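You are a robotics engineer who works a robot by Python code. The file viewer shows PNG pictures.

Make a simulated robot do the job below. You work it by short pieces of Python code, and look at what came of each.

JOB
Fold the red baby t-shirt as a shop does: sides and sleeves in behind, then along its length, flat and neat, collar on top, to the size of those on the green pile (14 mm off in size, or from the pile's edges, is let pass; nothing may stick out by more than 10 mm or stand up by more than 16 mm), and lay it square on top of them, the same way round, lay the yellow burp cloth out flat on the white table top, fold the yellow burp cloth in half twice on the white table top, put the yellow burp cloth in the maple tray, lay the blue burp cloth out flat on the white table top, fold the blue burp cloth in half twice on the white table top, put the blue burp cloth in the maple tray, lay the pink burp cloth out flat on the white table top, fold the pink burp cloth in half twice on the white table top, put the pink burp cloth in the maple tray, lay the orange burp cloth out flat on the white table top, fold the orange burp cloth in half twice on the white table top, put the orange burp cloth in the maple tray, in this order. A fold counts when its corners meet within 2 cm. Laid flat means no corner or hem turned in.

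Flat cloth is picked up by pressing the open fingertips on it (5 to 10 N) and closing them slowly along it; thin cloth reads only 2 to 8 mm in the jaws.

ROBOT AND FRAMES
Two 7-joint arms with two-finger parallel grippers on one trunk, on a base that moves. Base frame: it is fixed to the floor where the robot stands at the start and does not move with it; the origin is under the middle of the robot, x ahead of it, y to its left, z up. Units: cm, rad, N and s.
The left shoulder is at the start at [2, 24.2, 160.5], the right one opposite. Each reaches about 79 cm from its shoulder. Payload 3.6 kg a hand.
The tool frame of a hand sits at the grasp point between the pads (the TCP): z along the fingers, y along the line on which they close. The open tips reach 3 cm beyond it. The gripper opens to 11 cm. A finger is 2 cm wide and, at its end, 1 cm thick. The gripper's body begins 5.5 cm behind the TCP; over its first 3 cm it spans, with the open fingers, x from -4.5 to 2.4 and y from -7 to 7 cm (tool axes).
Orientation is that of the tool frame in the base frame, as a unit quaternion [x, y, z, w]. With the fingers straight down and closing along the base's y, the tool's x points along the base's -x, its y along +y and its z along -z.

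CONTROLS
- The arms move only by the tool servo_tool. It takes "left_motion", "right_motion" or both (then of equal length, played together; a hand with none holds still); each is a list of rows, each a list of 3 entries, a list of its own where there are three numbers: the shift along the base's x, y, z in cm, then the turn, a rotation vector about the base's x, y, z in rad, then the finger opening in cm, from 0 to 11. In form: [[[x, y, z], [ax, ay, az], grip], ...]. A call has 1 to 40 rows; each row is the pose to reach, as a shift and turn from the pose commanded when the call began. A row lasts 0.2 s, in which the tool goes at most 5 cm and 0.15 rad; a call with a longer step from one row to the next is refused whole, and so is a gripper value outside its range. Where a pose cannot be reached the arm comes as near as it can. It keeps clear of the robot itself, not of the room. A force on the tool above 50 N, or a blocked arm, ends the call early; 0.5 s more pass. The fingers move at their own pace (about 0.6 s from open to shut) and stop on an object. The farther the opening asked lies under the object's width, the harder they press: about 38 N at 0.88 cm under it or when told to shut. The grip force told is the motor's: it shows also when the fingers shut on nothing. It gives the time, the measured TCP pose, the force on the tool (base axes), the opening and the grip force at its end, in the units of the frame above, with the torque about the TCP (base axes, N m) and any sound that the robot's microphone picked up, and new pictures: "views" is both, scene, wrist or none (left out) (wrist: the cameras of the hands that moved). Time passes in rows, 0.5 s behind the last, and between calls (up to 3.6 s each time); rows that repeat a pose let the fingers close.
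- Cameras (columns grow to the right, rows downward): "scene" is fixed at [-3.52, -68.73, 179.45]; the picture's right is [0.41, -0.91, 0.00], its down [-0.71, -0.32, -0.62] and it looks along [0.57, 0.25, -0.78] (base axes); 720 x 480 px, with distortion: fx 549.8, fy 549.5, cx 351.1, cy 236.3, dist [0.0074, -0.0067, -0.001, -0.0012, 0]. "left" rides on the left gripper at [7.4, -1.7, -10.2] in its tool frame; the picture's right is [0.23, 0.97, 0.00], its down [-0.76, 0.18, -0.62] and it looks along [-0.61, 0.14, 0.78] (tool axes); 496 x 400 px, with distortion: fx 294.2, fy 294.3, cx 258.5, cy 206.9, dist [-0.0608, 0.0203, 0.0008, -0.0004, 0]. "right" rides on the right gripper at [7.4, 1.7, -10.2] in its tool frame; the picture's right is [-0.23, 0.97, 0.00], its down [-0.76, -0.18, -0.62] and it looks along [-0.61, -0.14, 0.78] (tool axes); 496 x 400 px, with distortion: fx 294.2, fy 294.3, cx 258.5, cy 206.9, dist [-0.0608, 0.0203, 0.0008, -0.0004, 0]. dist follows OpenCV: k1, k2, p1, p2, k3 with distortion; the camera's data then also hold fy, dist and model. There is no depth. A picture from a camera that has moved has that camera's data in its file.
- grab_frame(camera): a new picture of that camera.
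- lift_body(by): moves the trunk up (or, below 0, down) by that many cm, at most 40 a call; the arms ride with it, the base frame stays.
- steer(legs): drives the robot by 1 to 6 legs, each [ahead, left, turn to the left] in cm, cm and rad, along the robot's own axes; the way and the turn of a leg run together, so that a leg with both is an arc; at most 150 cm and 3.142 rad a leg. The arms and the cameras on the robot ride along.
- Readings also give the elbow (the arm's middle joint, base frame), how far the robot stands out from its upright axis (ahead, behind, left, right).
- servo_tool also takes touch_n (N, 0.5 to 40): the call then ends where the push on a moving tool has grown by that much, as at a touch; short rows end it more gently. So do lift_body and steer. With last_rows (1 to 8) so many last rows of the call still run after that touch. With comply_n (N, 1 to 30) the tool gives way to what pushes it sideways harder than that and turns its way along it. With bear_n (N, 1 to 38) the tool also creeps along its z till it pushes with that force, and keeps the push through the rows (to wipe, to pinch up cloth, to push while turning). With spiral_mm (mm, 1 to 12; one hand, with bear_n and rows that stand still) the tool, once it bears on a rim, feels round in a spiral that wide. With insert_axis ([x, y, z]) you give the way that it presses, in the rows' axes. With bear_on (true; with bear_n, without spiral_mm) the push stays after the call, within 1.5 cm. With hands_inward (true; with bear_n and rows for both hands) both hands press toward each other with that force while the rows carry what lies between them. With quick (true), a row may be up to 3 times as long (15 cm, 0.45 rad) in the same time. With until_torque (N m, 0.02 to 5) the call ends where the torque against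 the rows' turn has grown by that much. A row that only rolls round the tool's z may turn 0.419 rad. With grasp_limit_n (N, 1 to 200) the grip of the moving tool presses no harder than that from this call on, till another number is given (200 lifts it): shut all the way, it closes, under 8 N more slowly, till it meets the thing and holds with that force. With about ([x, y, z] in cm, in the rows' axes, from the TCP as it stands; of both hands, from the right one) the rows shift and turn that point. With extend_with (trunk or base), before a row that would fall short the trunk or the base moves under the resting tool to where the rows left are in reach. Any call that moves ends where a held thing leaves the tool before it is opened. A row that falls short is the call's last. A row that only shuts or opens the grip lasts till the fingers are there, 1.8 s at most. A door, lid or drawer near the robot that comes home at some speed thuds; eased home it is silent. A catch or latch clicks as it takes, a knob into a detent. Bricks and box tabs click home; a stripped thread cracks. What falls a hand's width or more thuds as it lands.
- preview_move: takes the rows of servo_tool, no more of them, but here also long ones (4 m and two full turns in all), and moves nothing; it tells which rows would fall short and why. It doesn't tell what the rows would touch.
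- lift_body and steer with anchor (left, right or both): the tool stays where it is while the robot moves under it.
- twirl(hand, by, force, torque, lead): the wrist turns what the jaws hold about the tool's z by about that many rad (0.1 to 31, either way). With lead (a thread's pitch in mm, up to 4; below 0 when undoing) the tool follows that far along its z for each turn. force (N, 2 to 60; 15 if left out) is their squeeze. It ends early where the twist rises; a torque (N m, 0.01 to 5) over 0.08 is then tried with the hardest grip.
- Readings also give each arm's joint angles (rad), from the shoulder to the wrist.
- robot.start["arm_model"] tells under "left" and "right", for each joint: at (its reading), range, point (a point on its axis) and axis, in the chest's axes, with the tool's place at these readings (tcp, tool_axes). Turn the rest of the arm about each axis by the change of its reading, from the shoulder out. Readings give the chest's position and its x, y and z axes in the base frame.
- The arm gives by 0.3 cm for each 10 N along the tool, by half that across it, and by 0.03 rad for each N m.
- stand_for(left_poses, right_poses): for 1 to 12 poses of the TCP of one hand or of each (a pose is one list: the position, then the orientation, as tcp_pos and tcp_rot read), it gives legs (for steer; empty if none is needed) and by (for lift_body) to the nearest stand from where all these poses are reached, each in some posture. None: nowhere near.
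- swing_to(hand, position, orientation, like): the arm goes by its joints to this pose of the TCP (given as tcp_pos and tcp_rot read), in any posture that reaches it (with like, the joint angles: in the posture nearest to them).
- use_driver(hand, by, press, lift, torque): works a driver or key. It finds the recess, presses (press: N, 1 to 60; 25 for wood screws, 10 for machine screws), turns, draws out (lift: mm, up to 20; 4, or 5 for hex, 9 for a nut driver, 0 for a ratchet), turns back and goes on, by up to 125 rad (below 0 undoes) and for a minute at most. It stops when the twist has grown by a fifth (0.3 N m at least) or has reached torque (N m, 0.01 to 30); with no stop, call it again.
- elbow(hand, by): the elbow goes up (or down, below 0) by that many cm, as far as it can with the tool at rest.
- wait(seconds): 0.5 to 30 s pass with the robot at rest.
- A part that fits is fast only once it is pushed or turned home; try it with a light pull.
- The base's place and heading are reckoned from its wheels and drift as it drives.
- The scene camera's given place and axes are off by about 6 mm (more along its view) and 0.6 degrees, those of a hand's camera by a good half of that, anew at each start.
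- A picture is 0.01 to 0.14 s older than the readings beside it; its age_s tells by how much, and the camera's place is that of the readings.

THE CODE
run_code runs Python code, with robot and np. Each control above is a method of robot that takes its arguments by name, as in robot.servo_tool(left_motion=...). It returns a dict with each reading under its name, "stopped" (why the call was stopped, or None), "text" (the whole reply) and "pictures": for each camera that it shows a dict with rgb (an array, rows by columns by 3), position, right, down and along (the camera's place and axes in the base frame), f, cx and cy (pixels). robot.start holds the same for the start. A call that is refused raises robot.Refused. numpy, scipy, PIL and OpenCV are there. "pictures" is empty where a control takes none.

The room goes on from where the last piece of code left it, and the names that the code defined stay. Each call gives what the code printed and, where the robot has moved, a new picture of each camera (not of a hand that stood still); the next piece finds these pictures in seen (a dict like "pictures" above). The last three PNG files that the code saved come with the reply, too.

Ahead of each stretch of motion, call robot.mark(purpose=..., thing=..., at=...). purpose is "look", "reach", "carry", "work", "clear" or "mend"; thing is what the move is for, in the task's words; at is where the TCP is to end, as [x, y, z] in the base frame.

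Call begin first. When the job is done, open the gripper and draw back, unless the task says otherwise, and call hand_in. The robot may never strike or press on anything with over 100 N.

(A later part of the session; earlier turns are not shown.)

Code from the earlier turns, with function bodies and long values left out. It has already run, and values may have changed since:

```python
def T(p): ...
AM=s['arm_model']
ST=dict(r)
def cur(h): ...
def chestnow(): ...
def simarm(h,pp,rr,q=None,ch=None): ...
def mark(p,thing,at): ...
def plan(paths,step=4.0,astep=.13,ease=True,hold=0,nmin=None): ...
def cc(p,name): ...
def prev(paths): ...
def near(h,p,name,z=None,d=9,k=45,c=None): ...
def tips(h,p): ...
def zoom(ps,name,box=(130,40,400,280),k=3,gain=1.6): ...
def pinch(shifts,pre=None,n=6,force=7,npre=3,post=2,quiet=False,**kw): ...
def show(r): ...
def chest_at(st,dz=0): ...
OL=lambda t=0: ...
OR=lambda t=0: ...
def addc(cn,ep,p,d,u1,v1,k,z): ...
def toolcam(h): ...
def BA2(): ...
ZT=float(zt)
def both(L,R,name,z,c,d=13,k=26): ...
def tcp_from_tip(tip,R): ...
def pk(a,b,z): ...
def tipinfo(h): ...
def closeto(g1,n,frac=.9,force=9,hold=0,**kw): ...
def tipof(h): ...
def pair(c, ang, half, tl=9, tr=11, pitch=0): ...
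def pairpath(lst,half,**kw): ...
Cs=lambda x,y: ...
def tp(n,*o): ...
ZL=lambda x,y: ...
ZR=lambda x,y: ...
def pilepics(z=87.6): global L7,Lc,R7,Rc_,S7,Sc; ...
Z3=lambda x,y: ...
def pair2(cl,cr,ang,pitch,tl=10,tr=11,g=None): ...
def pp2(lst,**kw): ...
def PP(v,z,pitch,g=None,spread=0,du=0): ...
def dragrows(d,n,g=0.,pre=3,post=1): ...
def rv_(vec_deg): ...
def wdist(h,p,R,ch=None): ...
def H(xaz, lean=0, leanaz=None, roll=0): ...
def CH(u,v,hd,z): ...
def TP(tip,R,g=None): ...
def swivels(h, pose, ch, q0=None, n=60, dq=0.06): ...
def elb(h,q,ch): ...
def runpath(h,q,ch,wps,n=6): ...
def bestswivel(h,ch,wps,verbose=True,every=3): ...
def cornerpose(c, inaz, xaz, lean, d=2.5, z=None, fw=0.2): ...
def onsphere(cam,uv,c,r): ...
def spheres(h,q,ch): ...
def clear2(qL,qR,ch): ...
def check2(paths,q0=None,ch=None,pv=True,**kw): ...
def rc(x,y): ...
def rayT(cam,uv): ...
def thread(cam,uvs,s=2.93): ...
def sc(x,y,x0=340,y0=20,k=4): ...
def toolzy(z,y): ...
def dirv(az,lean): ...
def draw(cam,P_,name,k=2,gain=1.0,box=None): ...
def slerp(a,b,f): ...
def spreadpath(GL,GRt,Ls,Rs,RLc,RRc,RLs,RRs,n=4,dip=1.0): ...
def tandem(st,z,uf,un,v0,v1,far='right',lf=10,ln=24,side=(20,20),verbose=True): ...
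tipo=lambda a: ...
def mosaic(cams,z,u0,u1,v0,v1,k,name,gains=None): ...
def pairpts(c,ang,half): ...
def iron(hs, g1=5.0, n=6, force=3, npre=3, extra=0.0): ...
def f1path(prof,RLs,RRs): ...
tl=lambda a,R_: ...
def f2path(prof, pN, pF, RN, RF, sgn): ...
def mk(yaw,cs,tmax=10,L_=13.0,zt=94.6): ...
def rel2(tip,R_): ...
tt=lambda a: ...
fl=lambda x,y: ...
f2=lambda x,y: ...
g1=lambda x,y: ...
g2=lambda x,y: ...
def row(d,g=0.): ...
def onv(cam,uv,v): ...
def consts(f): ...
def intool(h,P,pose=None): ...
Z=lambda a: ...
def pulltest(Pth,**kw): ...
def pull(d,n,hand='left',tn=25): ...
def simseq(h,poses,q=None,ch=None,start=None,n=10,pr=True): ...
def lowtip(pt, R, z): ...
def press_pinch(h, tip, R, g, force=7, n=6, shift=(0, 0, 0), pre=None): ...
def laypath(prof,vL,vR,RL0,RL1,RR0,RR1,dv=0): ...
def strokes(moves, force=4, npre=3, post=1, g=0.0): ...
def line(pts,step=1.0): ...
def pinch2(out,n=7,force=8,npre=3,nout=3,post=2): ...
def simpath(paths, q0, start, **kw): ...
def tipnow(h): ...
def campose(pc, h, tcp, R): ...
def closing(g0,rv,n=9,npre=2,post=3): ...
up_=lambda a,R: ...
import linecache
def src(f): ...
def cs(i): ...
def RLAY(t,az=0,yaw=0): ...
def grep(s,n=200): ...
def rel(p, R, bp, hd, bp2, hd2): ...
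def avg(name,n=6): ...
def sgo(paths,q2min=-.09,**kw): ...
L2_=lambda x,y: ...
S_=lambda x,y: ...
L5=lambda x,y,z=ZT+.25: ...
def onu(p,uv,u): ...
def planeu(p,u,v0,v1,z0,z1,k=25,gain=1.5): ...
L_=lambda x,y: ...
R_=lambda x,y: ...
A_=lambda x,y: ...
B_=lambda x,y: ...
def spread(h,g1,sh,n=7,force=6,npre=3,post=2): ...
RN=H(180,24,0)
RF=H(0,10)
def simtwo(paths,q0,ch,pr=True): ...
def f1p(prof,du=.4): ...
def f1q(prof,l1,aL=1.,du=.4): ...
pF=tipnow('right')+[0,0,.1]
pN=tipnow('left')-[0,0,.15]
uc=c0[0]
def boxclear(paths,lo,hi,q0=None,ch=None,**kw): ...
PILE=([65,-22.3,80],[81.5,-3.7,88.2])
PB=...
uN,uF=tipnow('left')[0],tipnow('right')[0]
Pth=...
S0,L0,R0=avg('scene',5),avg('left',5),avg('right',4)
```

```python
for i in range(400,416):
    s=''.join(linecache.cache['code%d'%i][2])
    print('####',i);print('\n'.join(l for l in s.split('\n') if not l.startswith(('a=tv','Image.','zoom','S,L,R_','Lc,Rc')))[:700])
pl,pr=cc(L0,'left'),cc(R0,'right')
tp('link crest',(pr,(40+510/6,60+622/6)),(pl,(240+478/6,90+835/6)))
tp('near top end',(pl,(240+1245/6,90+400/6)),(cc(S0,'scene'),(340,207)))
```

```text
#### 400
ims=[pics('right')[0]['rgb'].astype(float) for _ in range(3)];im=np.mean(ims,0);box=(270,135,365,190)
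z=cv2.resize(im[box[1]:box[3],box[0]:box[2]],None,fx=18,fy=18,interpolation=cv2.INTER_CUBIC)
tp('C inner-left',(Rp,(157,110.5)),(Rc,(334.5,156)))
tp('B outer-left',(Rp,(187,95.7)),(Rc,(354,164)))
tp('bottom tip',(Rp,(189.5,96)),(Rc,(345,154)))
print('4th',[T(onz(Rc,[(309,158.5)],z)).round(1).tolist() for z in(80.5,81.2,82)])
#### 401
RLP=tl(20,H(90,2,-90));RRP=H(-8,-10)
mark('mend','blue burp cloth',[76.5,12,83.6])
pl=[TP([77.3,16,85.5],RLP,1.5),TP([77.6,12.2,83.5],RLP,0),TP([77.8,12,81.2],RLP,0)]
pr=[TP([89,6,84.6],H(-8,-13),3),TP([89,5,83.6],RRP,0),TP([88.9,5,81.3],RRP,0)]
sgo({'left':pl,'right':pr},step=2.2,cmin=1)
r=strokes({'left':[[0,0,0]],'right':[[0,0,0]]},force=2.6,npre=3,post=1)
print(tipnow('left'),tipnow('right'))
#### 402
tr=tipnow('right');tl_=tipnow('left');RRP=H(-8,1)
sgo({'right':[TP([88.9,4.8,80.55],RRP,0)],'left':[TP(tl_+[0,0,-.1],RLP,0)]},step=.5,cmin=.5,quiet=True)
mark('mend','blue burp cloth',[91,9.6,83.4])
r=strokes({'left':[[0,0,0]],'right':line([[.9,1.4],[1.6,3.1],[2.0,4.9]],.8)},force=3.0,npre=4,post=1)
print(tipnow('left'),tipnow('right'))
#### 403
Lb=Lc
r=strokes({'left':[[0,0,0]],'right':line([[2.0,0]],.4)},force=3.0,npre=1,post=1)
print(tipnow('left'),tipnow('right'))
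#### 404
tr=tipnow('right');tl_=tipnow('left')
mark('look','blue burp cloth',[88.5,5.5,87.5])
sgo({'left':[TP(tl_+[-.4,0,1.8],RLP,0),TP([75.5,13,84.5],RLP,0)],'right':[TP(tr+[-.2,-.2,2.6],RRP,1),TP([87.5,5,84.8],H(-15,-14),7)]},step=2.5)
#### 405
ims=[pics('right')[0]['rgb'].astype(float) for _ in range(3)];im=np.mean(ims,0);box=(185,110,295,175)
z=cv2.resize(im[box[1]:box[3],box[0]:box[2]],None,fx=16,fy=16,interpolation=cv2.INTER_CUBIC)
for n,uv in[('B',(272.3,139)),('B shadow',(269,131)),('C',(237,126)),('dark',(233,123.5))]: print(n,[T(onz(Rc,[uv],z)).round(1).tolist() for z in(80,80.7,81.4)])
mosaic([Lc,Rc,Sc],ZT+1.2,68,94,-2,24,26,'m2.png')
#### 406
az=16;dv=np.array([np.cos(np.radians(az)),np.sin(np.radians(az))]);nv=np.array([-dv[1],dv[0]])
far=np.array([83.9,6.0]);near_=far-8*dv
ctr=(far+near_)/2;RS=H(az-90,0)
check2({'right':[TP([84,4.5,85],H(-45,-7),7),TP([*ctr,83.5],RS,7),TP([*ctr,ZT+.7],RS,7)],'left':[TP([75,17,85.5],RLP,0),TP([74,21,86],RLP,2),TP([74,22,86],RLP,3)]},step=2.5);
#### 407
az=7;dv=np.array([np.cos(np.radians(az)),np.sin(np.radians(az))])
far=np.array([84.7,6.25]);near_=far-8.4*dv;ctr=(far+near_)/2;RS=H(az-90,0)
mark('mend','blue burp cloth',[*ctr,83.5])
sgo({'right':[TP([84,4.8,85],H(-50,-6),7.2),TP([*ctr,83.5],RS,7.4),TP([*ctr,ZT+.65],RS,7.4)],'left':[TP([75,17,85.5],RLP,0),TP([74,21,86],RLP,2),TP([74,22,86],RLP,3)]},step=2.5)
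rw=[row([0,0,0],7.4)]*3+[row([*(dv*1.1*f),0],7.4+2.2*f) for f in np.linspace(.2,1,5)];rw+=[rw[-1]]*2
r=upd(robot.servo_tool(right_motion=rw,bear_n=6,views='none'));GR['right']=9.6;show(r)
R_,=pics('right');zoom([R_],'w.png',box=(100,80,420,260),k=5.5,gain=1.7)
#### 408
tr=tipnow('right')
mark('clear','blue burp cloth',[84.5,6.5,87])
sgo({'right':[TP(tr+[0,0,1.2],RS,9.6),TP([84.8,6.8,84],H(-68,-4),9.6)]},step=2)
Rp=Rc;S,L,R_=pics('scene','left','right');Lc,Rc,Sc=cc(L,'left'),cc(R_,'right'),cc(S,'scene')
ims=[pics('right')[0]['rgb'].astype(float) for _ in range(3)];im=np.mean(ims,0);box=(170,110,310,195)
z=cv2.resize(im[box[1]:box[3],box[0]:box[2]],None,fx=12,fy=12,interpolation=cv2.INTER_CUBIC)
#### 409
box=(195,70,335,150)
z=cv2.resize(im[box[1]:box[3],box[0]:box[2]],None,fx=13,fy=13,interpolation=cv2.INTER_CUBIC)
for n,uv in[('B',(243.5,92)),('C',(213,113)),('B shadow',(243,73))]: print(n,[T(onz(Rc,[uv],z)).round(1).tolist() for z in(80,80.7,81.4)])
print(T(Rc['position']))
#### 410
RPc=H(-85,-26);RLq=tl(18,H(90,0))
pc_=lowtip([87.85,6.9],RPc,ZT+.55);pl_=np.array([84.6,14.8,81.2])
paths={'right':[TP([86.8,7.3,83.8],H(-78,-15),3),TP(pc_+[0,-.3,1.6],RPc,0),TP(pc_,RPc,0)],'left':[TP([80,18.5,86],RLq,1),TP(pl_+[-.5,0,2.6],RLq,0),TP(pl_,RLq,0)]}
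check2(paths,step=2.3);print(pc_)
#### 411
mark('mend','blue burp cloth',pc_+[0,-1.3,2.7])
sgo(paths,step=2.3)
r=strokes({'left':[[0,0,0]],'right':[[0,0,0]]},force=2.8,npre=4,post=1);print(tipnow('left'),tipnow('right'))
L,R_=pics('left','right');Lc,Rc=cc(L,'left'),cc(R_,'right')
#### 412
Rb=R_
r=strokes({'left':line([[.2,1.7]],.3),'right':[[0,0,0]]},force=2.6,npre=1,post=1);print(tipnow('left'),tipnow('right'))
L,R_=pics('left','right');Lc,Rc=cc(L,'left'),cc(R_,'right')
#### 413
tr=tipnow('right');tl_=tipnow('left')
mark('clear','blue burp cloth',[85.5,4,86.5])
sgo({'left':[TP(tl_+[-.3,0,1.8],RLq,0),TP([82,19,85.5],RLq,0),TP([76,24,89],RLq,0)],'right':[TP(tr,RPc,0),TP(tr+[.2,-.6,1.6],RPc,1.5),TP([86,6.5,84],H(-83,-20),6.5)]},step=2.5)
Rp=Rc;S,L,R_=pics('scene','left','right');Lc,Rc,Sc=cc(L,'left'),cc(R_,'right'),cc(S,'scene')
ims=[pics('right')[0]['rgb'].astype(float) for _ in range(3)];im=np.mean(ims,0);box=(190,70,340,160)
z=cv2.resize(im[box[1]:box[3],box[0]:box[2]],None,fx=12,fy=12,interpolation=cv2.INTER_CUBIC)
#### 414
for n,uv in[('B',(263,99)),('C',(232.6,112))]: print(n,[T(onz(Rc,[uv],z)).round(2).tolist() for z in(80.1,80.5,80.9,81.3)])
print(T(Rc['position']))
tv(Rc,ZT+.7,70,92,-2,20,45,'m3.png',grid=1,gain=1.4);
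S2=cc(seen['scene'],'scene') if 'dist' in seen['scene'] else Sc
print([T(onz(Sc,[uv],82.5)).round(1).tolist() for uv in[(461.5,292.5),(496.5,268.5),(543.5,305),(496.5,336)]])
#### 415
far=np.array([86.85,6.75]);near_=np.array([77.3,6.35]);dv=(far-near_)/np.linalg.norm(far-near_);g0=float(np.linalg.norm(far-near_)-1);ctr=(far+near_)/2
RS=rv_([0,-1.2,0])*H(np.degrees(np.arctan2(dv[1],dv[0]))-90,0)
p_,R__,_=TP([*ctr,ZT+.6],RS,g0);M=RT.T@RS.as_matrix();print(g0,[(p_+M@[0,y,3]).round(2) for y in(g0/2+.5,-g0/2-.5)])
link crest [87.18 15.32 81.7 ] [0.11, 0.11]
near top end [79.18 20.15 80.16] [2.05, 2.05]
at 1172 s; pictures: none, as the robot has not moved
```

```python
tl_,tr_=tipnow('left'),tipnow('right');Rl,Rr=cur('left')[1],cur('right')[1]
RLv=H(150,20,-10);RRv=H(-20,0)
pl_=[TP(tl_+[0,.1,.25],Rl,.8),TP(tl_+[0,.3,.7],Rl,2.0),TP(tl_+[-.3,1.0,3.6],slerp(Rl,RN,.6),2.6),TP([76,15,86.5],slerp(RN,RLv,.5),4),TP([77,22,86],RLv,6)]
pr_=[TP(tr_+[0,.1,.25],Rr,.8),TP(tr_+[0,.3,.7],Rr,2.0),TP(tr_+[.2,1.0,3.8],slerp(Rr,RF,.6),2.6),TP([87.5,9.5,86],slerp(RF,RRv,.5),4),TP([88.5,10,86],RRv,6)]
Pth={'left':pl_,'right':pr_};check2(Pth,pv=False,step=[.5,.6,1.5,3,3]);print(boxclear(Pth,*PILE,step=[.5,.6,1.5,3,3]))
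```

```text
left q_end [ 0.22  0.39 -0.54  2.15  1.06 -2.07  0.59] elb [44.5 33.8 96.6] | arm max v 39.8, elbow min z 94.3, q2min -0.00 q4min 1.88 q6 -2.18..-2.07 err 0.0
  right q_end [ 1.37  0.16 -1.72  1.35  1.78 -1.57 -0.78] elb [ 84.9 -17.6 115.9] | arm max v 18.0, elbow min z 111.9, q2min 0.16 q4min 1.35 q6 -1.58..-1.26 err 0.0
  clearance 2.8 (19, 13) row 0
{'left': (1.9, 0, 14), 'right': (2.0, 0, 19)}
at 1172 s; pictures: none, as the robot has not moved
```

```python
mark('clear','pink burp cloth',pl_[-1][0])
r=sgo(Pth,step=[.5,.6,1.5,3,3],cmin=1.5)
S0,L0,R0=avg('scene',6),avg('left',8),avg('right',6)
zoom([L0],'a.png',box=(60,20,440,280),k=4.2,gain=1.7);zoom([R0],'b.png',box=(0,0,420,290),k=4,gain=1.4)
mosaic([cc(S0,'scene'),cc(L0,'left'),cc(R0,'right')],ZT+1.2,72,102,2,32,21,'m.png',gains=[1.3,1.6,1.3])
```

```text
t=1174.4 stopped: None
  > stops so far: 4, the hardest at 51 N
  left [76.11 22.15 88.85] z [ 0.33 -0.06 -0.94] F [-0.94 -0.57  0.2 ] op 6.02 0.1 elb [44.82 33.48 96.75] q [ 0.22  0.39 -0.54  2.15  1.06 -2.07  0.59]
  right [88.5  10.07 89.09] z [-0. -0. -1.] F [ 0.   0.5 -0.2] op 5.99 0.1 elb [ 84.93 -17.48 116.05] q [ 1.36  0.15 -1.72  1.34  1.79 -1.58 -0.79]
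at 1174 s; pictures: scene, right, left, a.png, b.png, m.png
```

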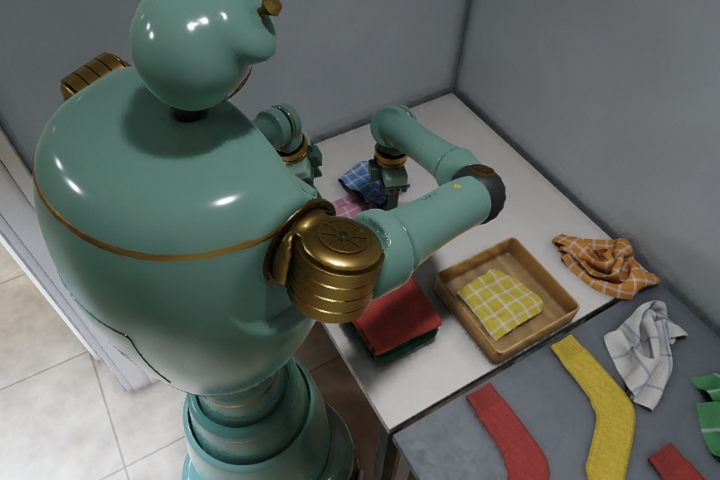

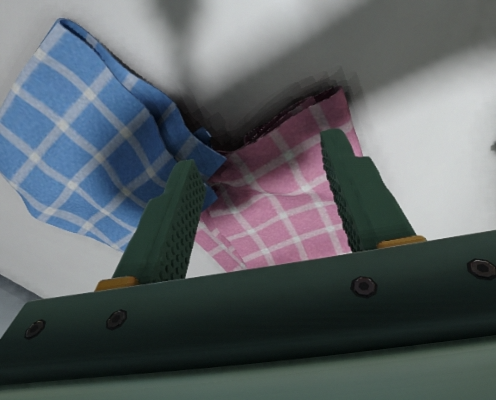

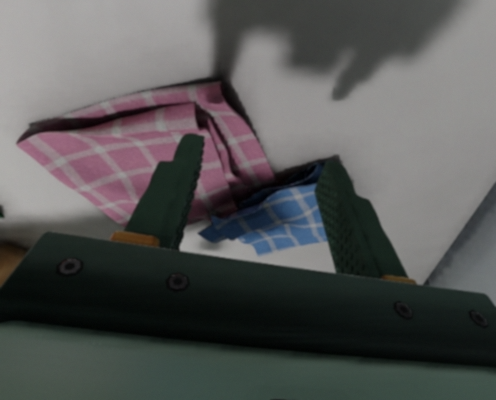

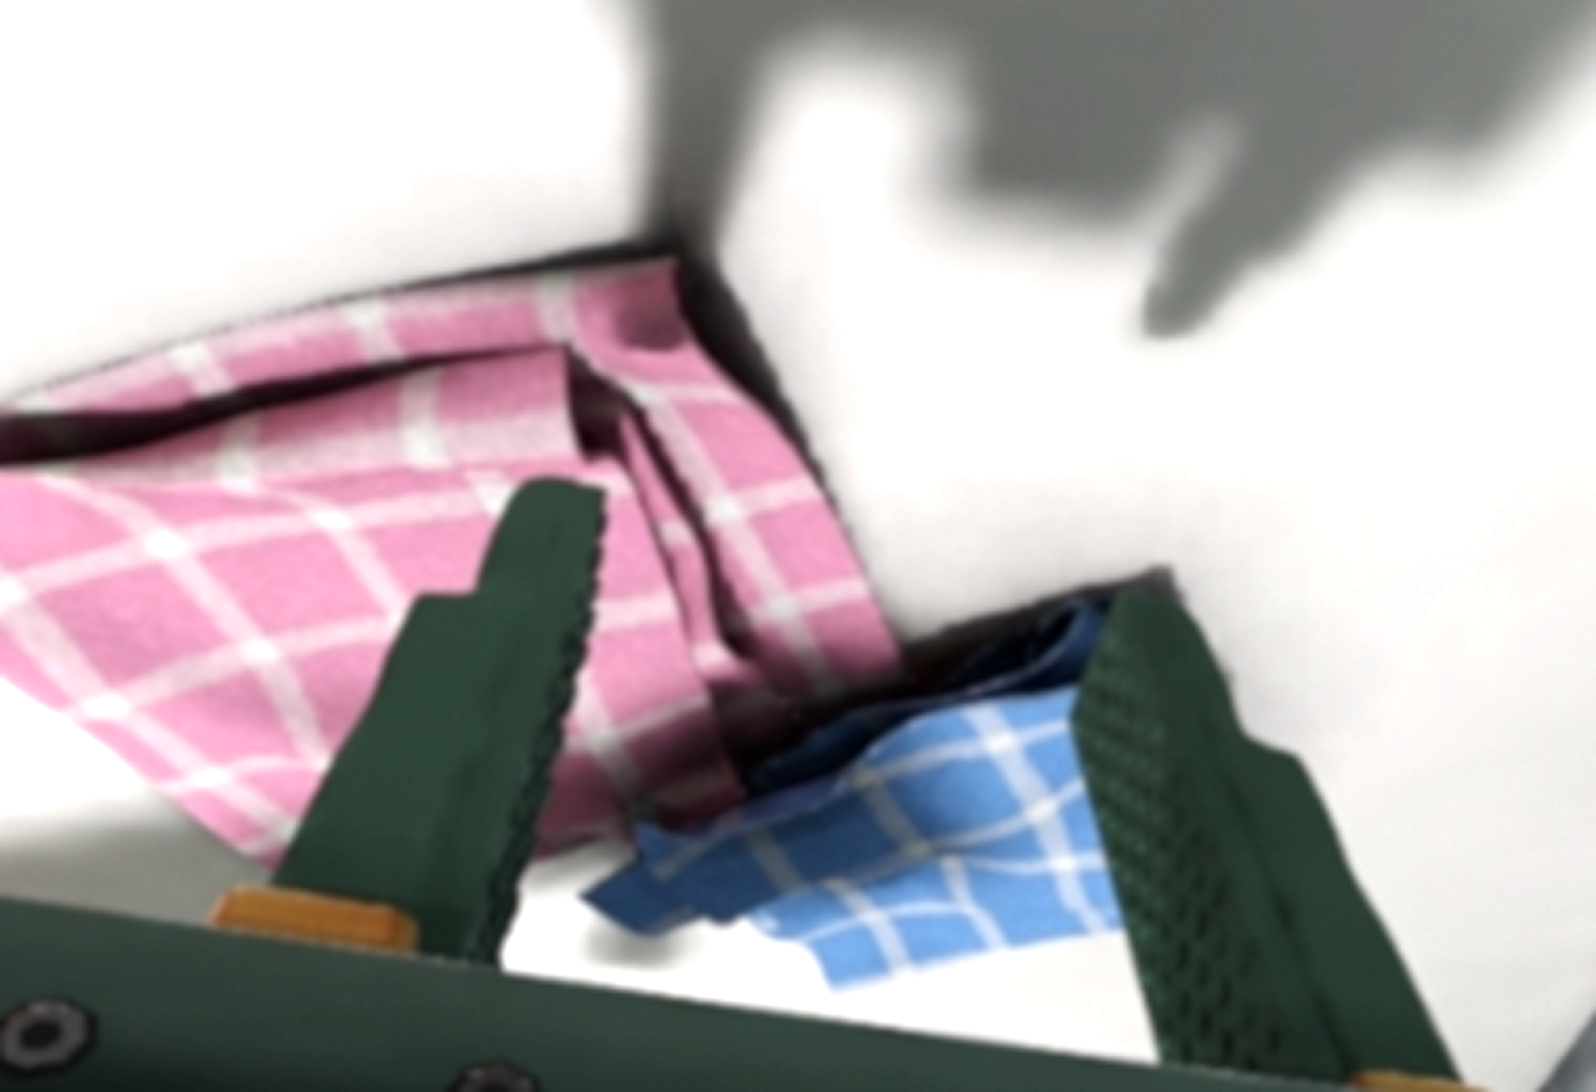

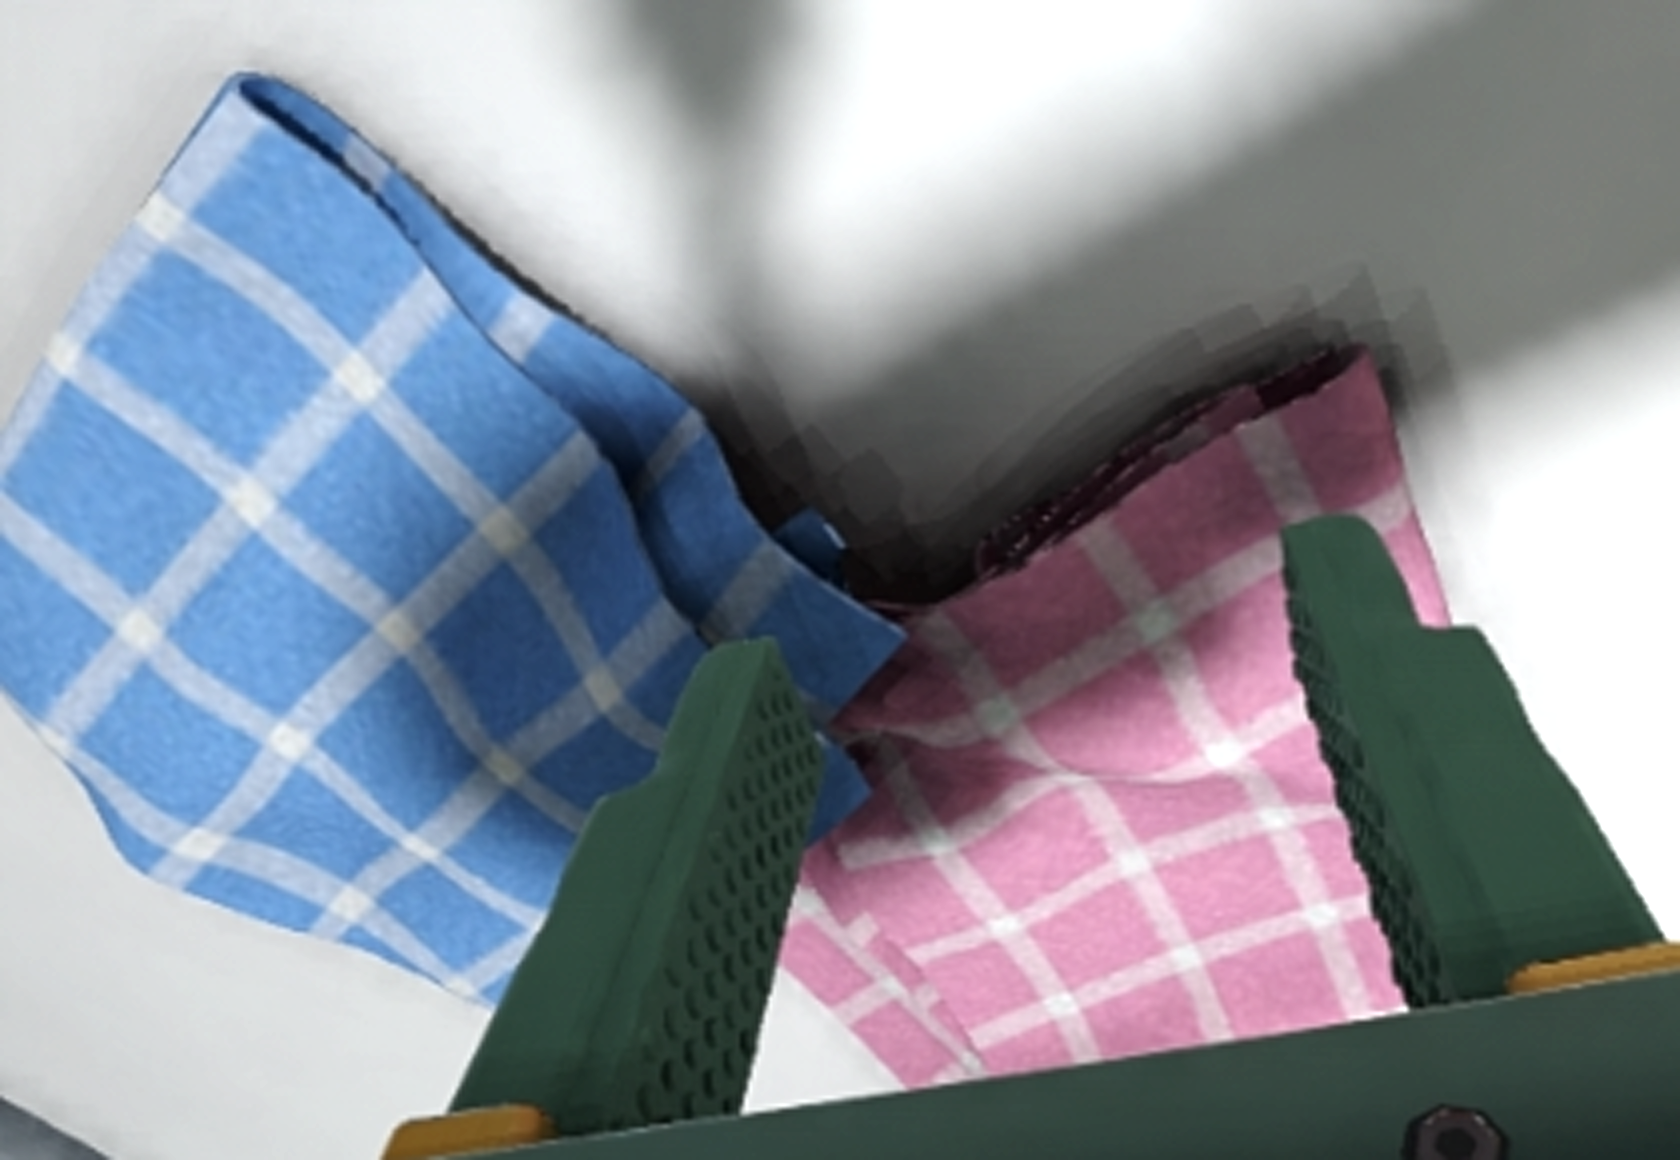

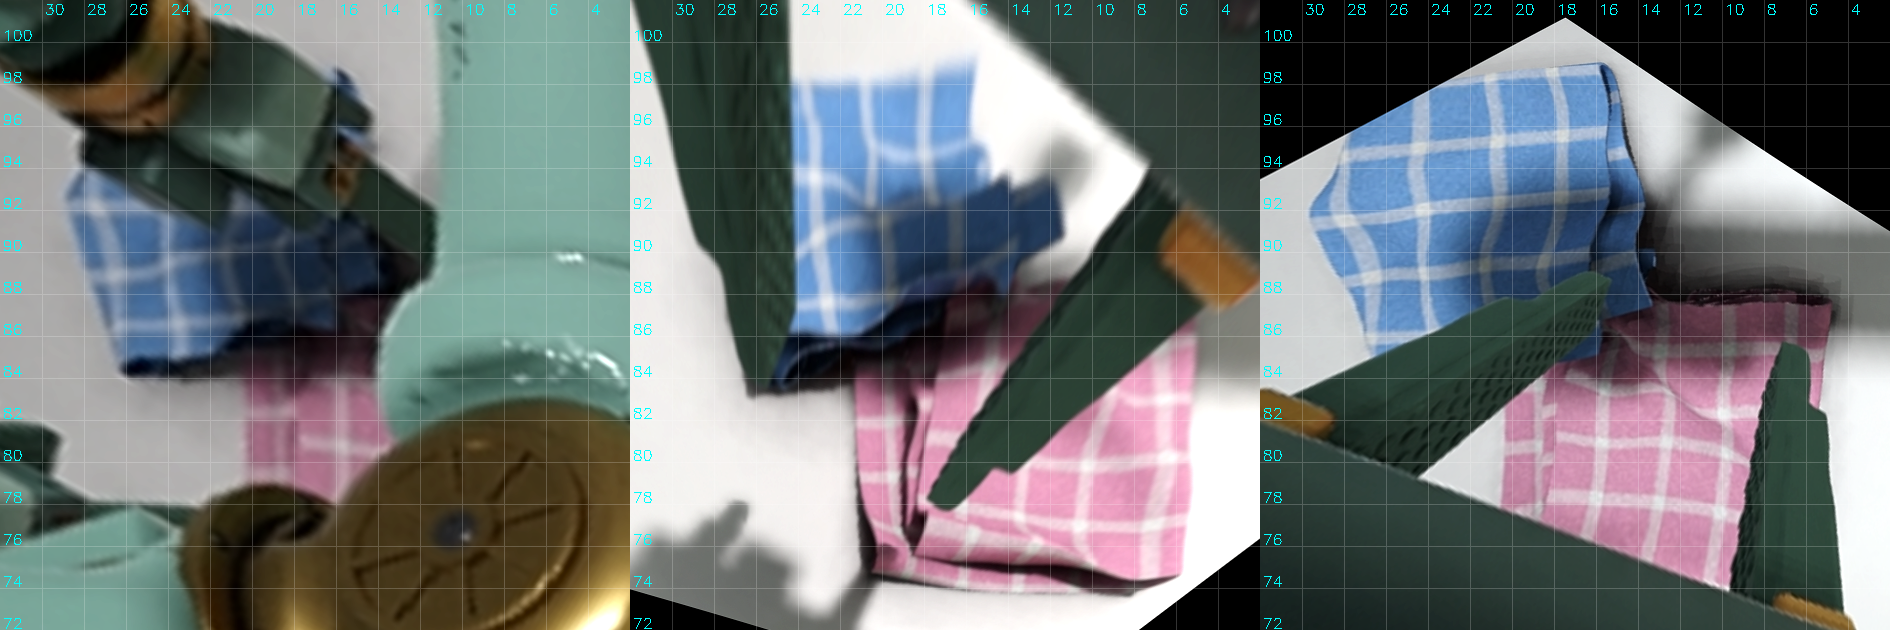

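```python
pl_old,pr_old=pl,pr
pl,pr,ps=cc(L0,'left'),cc(R0,'right'),cc(S0,'scene')
tp('top tube low',(pl_old,(240+1235/6,90+352/6)),(pl,(60+565/4.2,20+350/4.2)))
tp('top tube up',(pl_old,(240+1240/6,90+445/6)),(pl,(60+578/4.2,20+452/4.2)))
tp('bottom tube',(pl_old,(240+1340/6,90+285/6)),(pl,(60+675/4.2,20+262/4.2)))
tp('top stripe on tube',(pl_old,(240+1048/6,90+322/6)),(pl,(60+420/4.2,20+372/4.2)))
tp('bottom stripe on tube',(pl_old,(240+1230/6,90+245/6)),(pl,(60+553/4.2,20+280/4.2)))
tp('blue top corner',(pr,(870/4,795/4)),(pl,(60+640/4.2,20+822/4.2)))
tp('blue top corner',(pr,(870/4,795/4)),(pr_old,(40+545/6,60+760/6)))
tp('blue 2nd corner',(pr,(907/4,632/4)),(pl,(60+582/4.2,20+897/4.2)))
tp('blue 2nd corner',(pr,(907/4,632/4)),(pr_old,(40+650/6,60+502/6)))
tp('link crest',(pr,(835/4,722/4)),(pr_old,(40+510/6,60+622/6)))
tp('top X1',(pr,(1003/4,927/4)),(pl,(60+440/4.2,20+640/4.2)))
tp('top X2',(pr,(1130/4,860/4)),(pl,(60+300/4.2,20+790/4.2)))
tp('blue loop',(pr,(810/4,510/4)),(pr_old,(40+612/6,60+230/6)))
print(T(pl['position']).round(1),T(pr['position']).round(1))
zoom([avg('left',24)],'a.png',box=(170,130,330,250),k=10,gain=3.2)
```

```text
top tube low [75.43 18.63 81.5 ] [0.01, 0.01]
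top tube up [76.03 18.59 82.51] [0.24, 0.24]
bottom tube [75.22 20.33 80.71] [0.08, 0.08]
top stripe on tube [75.34 16.39 81.21] [0.05, 0.05]
bottom stripe on tube [74.94 18.62 80.57] [0.01, 0.01]
blue top corner [85.81 15.21 82.55] [0.04, 0.04]
blue top corner [85.86 15.19 82.4 ] [0.13, 0.13]
blue 2nd corner [88.11 12.73 82.7 ] [0.08, 0.08]
blue 2nd corner [88.15 12.63 82.63] [0.1, 0.1]
link crest [87.32 14.76 82.44] [0.05, 0.05]
top X1 [80.7  14.68 81.69] [0.96, 0.96]
top X2 [81.88 11.22 83.19] [0.92, 0.92]
blue loop [90.15 13.22 81.08] [0.1, 0.1]
[65.7 24.6 95.7] [94.6  6.2 98.9]
at 1174 s; pictures: a.png
```

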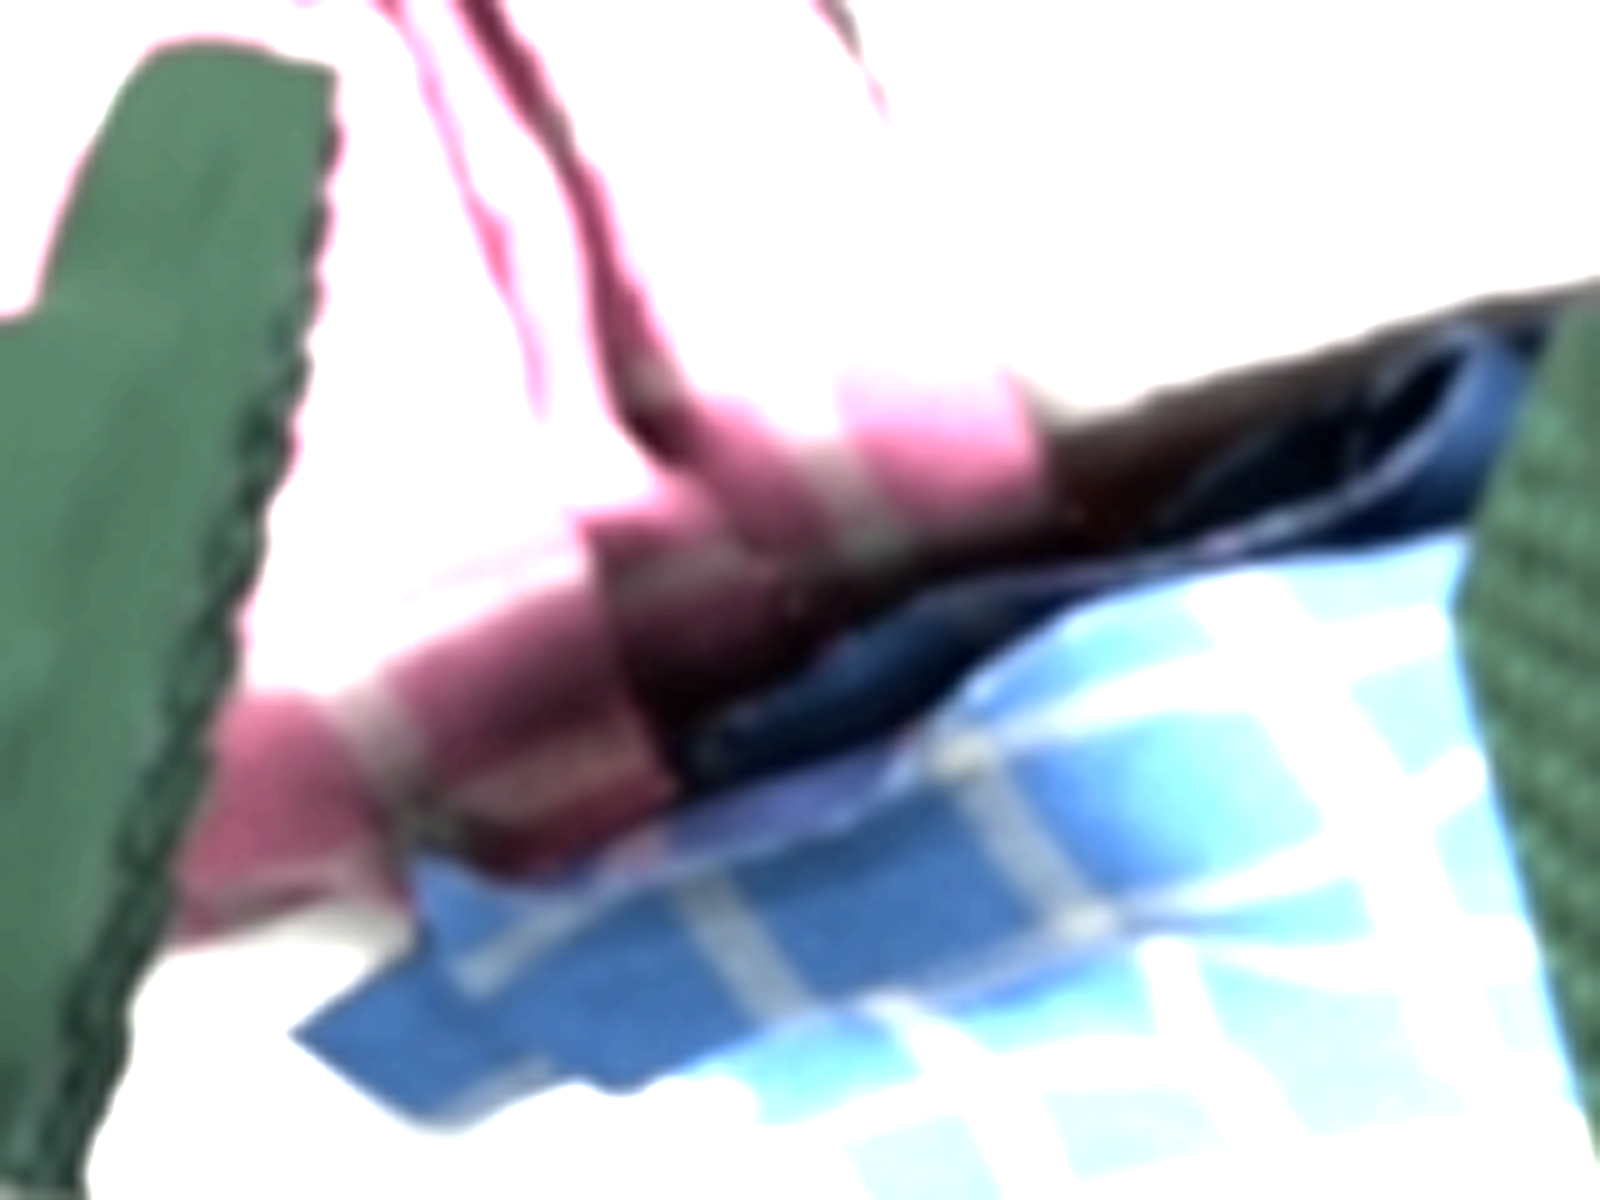

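```python
for RT_,RB_ in[(H(90,22),H(30,24,40)),(H(90,30),H(30,24,40)),(H(100,26),H(20,24,30))]:
    pT=lowtip([75.8,16.5],RT_,81.3);pB=lowtip([92.5,20.5],RB_,81.3)
    Pth={'left':[TP([76,19.5,85.5],slerp(cur('left')[1],RT_,.8),3),TP(pT+[0,-.3,2.0],RT_,2.8)],'right':[TP([91,16,86],slerp(cur('right')[1],RB_,.7),5),TP(pB+[0,0,2.4],RB_,5)]}
    print(pT.round(1),pB.round(1));check2(Pth,pv=False,step=3)
```

```text
[75.8 17.4 81.7] [93.3 20.9 81.7]
  left q_end [ 0.73  0.24 -1.24  1.78  1.76 -2.86  0.65] elb [ 58.6  32.  101.3] | arm max v 39.8, elbow min z 96.7, q2min 0.24 q4min 1.78 q6 -2.86..-2.11 err 0.1
  right q_end [ 1.28 -0.04 -1.74  1.09  1.25 -1.18 -1.68] elb [ 81.9 -11.9 113.5] | arm max v 25.1, elbow min z 113.5, q2min -0.04 q4min 1.09 q6 -1.57..-1.18 err 0.0
  clearance -0.8 (19, 13) row 7
[75.8 17.4 81.8] [93.3 20.9 81.7]
  left q_end [ 0.91  0.2  -1.49  1.7   1.91 -2.86  0.84] elb [ 62.6  31.8 104.5] | arm max v 40.6, elbow min z 96.7, q2min 0.20 q4min 1.70 q6 -2.86..-2.11 err 0.3
  right q_end [ 1.28 -0.04 -1.74  1.09  1.25 -1.18 -1.68] elb [ 81.9 -11.8 113.5] | arm max v 25.1, elbow min z 113.5, q2min -0.04 q4min 1.09 q6 -1.57..-1.18 err 0.0
  clearance -0.9 (19, 13) row 7
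[75.6 17.4 81.7] [93.4 20.8 81.7]
  left q_end [ 0.87  0.21 -1.39  1.69  1.94 -2.86  0.93] elb [ 61.7  32.  103.8] | arm max v 40.5, elbow min z 96.7, q2min 0.21 q4min 1.69 q6 -2.86..-2.12 err 0.2
  right q_end [ 1.29 -0.09 -1.76  1.06  1.25 -1.24 -1.46] elb [ 81.5 -10.7 113.8] | arm max v 25.9, elbow min z 113.8, q2min -0.09 q4min 1.06 q6 -1.57..-1.24 err 0.0
  clearance -1.6 (11, 9) row 9
at 1174 s; pictures: none, as the robot has not moved
```

```python
print(np.round(AM['left']['range'],2).tolist())
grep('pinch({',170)
RBL=H(183,14,3);RT_=H(-90,-12)
pT=lowtip([75.8,16.4],RT_,81.3);pB=np.array([91.3,27.3,81])
Pth={'left':[TP([84,25,87],slerp(cur('left')[1],RBL,.7),4.5),TP(pB+[-.5,0,4.5],RBL,4.2)],'right':[TP([80,12.5,86.5],slerp(cur('right')[1],RT_,.7),3.5),TP(pT+[0,-.3,2.8],RT_,2.8)]}
q=check2(Pth,pv=False,step=3)
simtwo({'left':[TP(pB,RBL),TP(pB+[0,2.4,.5],RBL)],'right':[TP(pT,RT_),TP(pT+[0,2.4,1],RT_)]},q,chestnow());
```

```text
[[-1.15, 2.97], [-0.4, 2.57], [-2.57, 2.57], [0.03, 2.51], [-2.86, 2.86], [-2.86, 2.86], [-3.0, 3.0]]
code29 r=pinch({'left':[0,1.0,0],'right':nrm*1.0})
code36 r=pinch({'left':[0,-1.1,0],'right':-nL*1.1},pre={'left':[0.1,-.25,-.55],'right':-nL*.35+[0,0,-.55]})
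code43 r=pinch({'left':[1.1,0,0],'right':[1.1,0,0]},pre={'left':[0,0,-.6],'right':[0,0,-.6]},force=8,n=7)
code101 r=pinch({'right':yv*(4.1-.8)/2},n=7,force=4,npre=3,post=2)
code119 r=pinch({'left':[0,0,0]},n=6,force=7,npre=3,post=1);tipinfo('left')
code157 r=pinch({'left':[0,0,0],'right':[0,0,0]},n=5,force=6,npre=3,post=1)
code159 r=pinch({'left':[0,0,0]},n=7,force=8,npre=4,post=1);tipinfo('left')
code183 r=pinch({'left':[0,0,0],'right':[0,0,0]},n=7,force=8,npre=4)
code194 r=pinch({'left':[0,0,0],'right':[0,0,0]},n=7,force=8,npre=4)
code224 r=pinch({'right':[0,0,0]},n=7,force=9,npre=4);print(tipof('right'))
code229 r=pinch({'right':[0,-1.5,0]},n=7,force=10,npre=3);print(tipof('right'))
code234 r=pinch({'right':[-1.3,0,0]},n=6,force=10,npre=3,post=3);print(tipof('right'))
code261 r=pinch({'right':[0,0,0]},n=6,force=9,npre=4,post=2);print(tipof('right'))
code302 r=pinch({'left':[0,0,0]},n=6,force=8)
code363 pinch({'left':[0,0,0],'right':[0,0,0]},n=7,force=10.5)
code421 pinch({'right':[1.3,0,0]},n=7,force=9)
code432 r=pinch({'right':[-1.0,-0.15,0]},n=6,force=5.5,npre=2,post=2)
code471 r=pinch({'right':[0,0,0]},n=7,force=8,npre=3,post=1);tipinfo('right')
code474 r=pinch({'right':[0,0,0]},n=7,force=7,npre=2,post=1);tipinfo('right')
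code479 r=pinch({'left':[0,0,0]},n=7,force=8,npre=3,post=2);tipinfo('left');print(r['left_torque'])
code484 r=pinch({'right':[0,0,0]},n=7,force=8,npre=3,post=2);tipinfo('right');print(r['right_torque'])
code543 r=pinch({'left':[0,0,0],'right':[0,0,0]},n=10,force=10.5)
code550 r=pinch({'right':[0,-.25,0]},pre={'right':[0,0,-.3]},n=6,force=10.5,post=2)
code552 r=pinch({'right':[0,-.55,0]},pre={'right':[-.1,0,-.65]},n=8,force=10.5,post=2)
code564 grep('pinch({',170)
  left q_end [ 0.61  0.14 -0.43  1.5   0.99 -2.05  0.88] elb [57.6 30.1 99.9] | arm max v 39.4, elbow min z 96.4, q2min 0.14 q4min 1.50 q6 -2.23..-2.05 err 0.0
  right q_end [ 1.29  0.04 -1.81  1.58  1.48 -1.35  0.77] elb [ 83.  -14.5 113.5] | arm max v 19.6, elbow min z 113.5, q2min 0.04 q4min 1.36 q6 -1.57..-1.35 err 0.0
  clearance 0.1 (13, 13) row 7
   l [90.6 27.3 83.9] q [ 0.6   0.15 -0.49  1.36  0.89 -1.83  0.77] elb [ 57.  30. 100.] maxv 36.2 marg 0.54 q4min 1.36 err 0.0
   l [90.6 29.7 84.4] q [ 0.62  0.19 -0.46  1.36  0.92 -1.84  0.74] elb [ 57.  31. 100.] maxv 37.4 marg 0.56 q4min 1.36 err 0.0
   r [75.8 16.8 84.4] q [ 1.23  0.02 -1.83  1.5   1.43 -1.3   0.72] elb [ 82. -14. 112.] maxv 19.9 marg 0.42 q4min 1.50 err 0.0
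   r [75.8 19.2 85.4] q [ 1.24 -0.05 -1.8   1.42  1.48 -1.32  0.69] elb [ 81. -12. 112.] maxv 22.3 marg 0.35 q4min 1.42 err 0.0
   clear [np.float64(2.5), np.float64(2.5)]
at 1174 s; pictures: none, as the robot has not moved
```

```python
Pth={'left':[TP([85,27.5,87],slerp(cur('left')[1],RBL,.7),4.5),TP(pB+[-.5,.5,4.5],RBL,4.2)],'right':[TP([78.5,10.5,86.5],slerp(cur('right')[1],RT_,.7),3.5),TP(pT+[0,-.5,2.8],RT_,2.8)]}
q=check2(Pth,pv=False,step=3)
mark('mend','pink burp cloth',tcp_from_tip(pT,RT_))
r=sgo(Pth,step=3,cmin=1)
L1,R1=avg('left',8),avg('right',6)
zoom([L1],'a.png',box=(40,0,440,280),k=4,gain=1.8);zoom([R1],'b.png',box=(40,0,440,290),k=4,gain=1.6)
mosaic([cc(L1,'left'),cc(R1,'right')],ZT+1.5,72,102,2,34,28,'m.png',gains=[1.6,1.4])
```

```text
left q_end [ 0.61  0.15 -0.44  1.49  1.   -2.05  0.87] elb [ 57.5  30.5 100. ] | arm max v 39.7, elbow min z 96.7, q2min 0.15 q4min 1.49 q6 -2.18..-2.05 err 0.0
  right q_end [ 1.28  0.05 -1.8   1.59  1.48 -1.36  0.77] elb [ 83.  -14.7 113.2] | arm max v 19.4, elbow min z 113.2, q2min 0.05 q4min 1.37 q6 -1.57..-1.36 err 0.0
  clearance 3.5 (13, 13) row 5
t=1177.5 stopped: None
  > stops so far: 4, the hardest at 51 N
  left [90.03 27.61 88.34] z [ 0.24  0.02 -0.97] F [ 0.1 -0.3  0.1] op 4.25 0.0 elb [ 57.23  30.72 100.07] q [ 0.61  0.16 -0.45  1.5   1.   -2.04  0.88]
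  right [75.78 16.27 86.93] z [ 0.    0.21 -0.98] F [-1.47 -0.71 -0.1 ] op 2.84 0.1 elb [ 83.02 -14.64 112.98] q [ 1.26  0.05 -1.79  1.59  1.47 -1.38  0.77]
at 1177 s; pictures: scene, right, left, a.png, b.png, m.png
```

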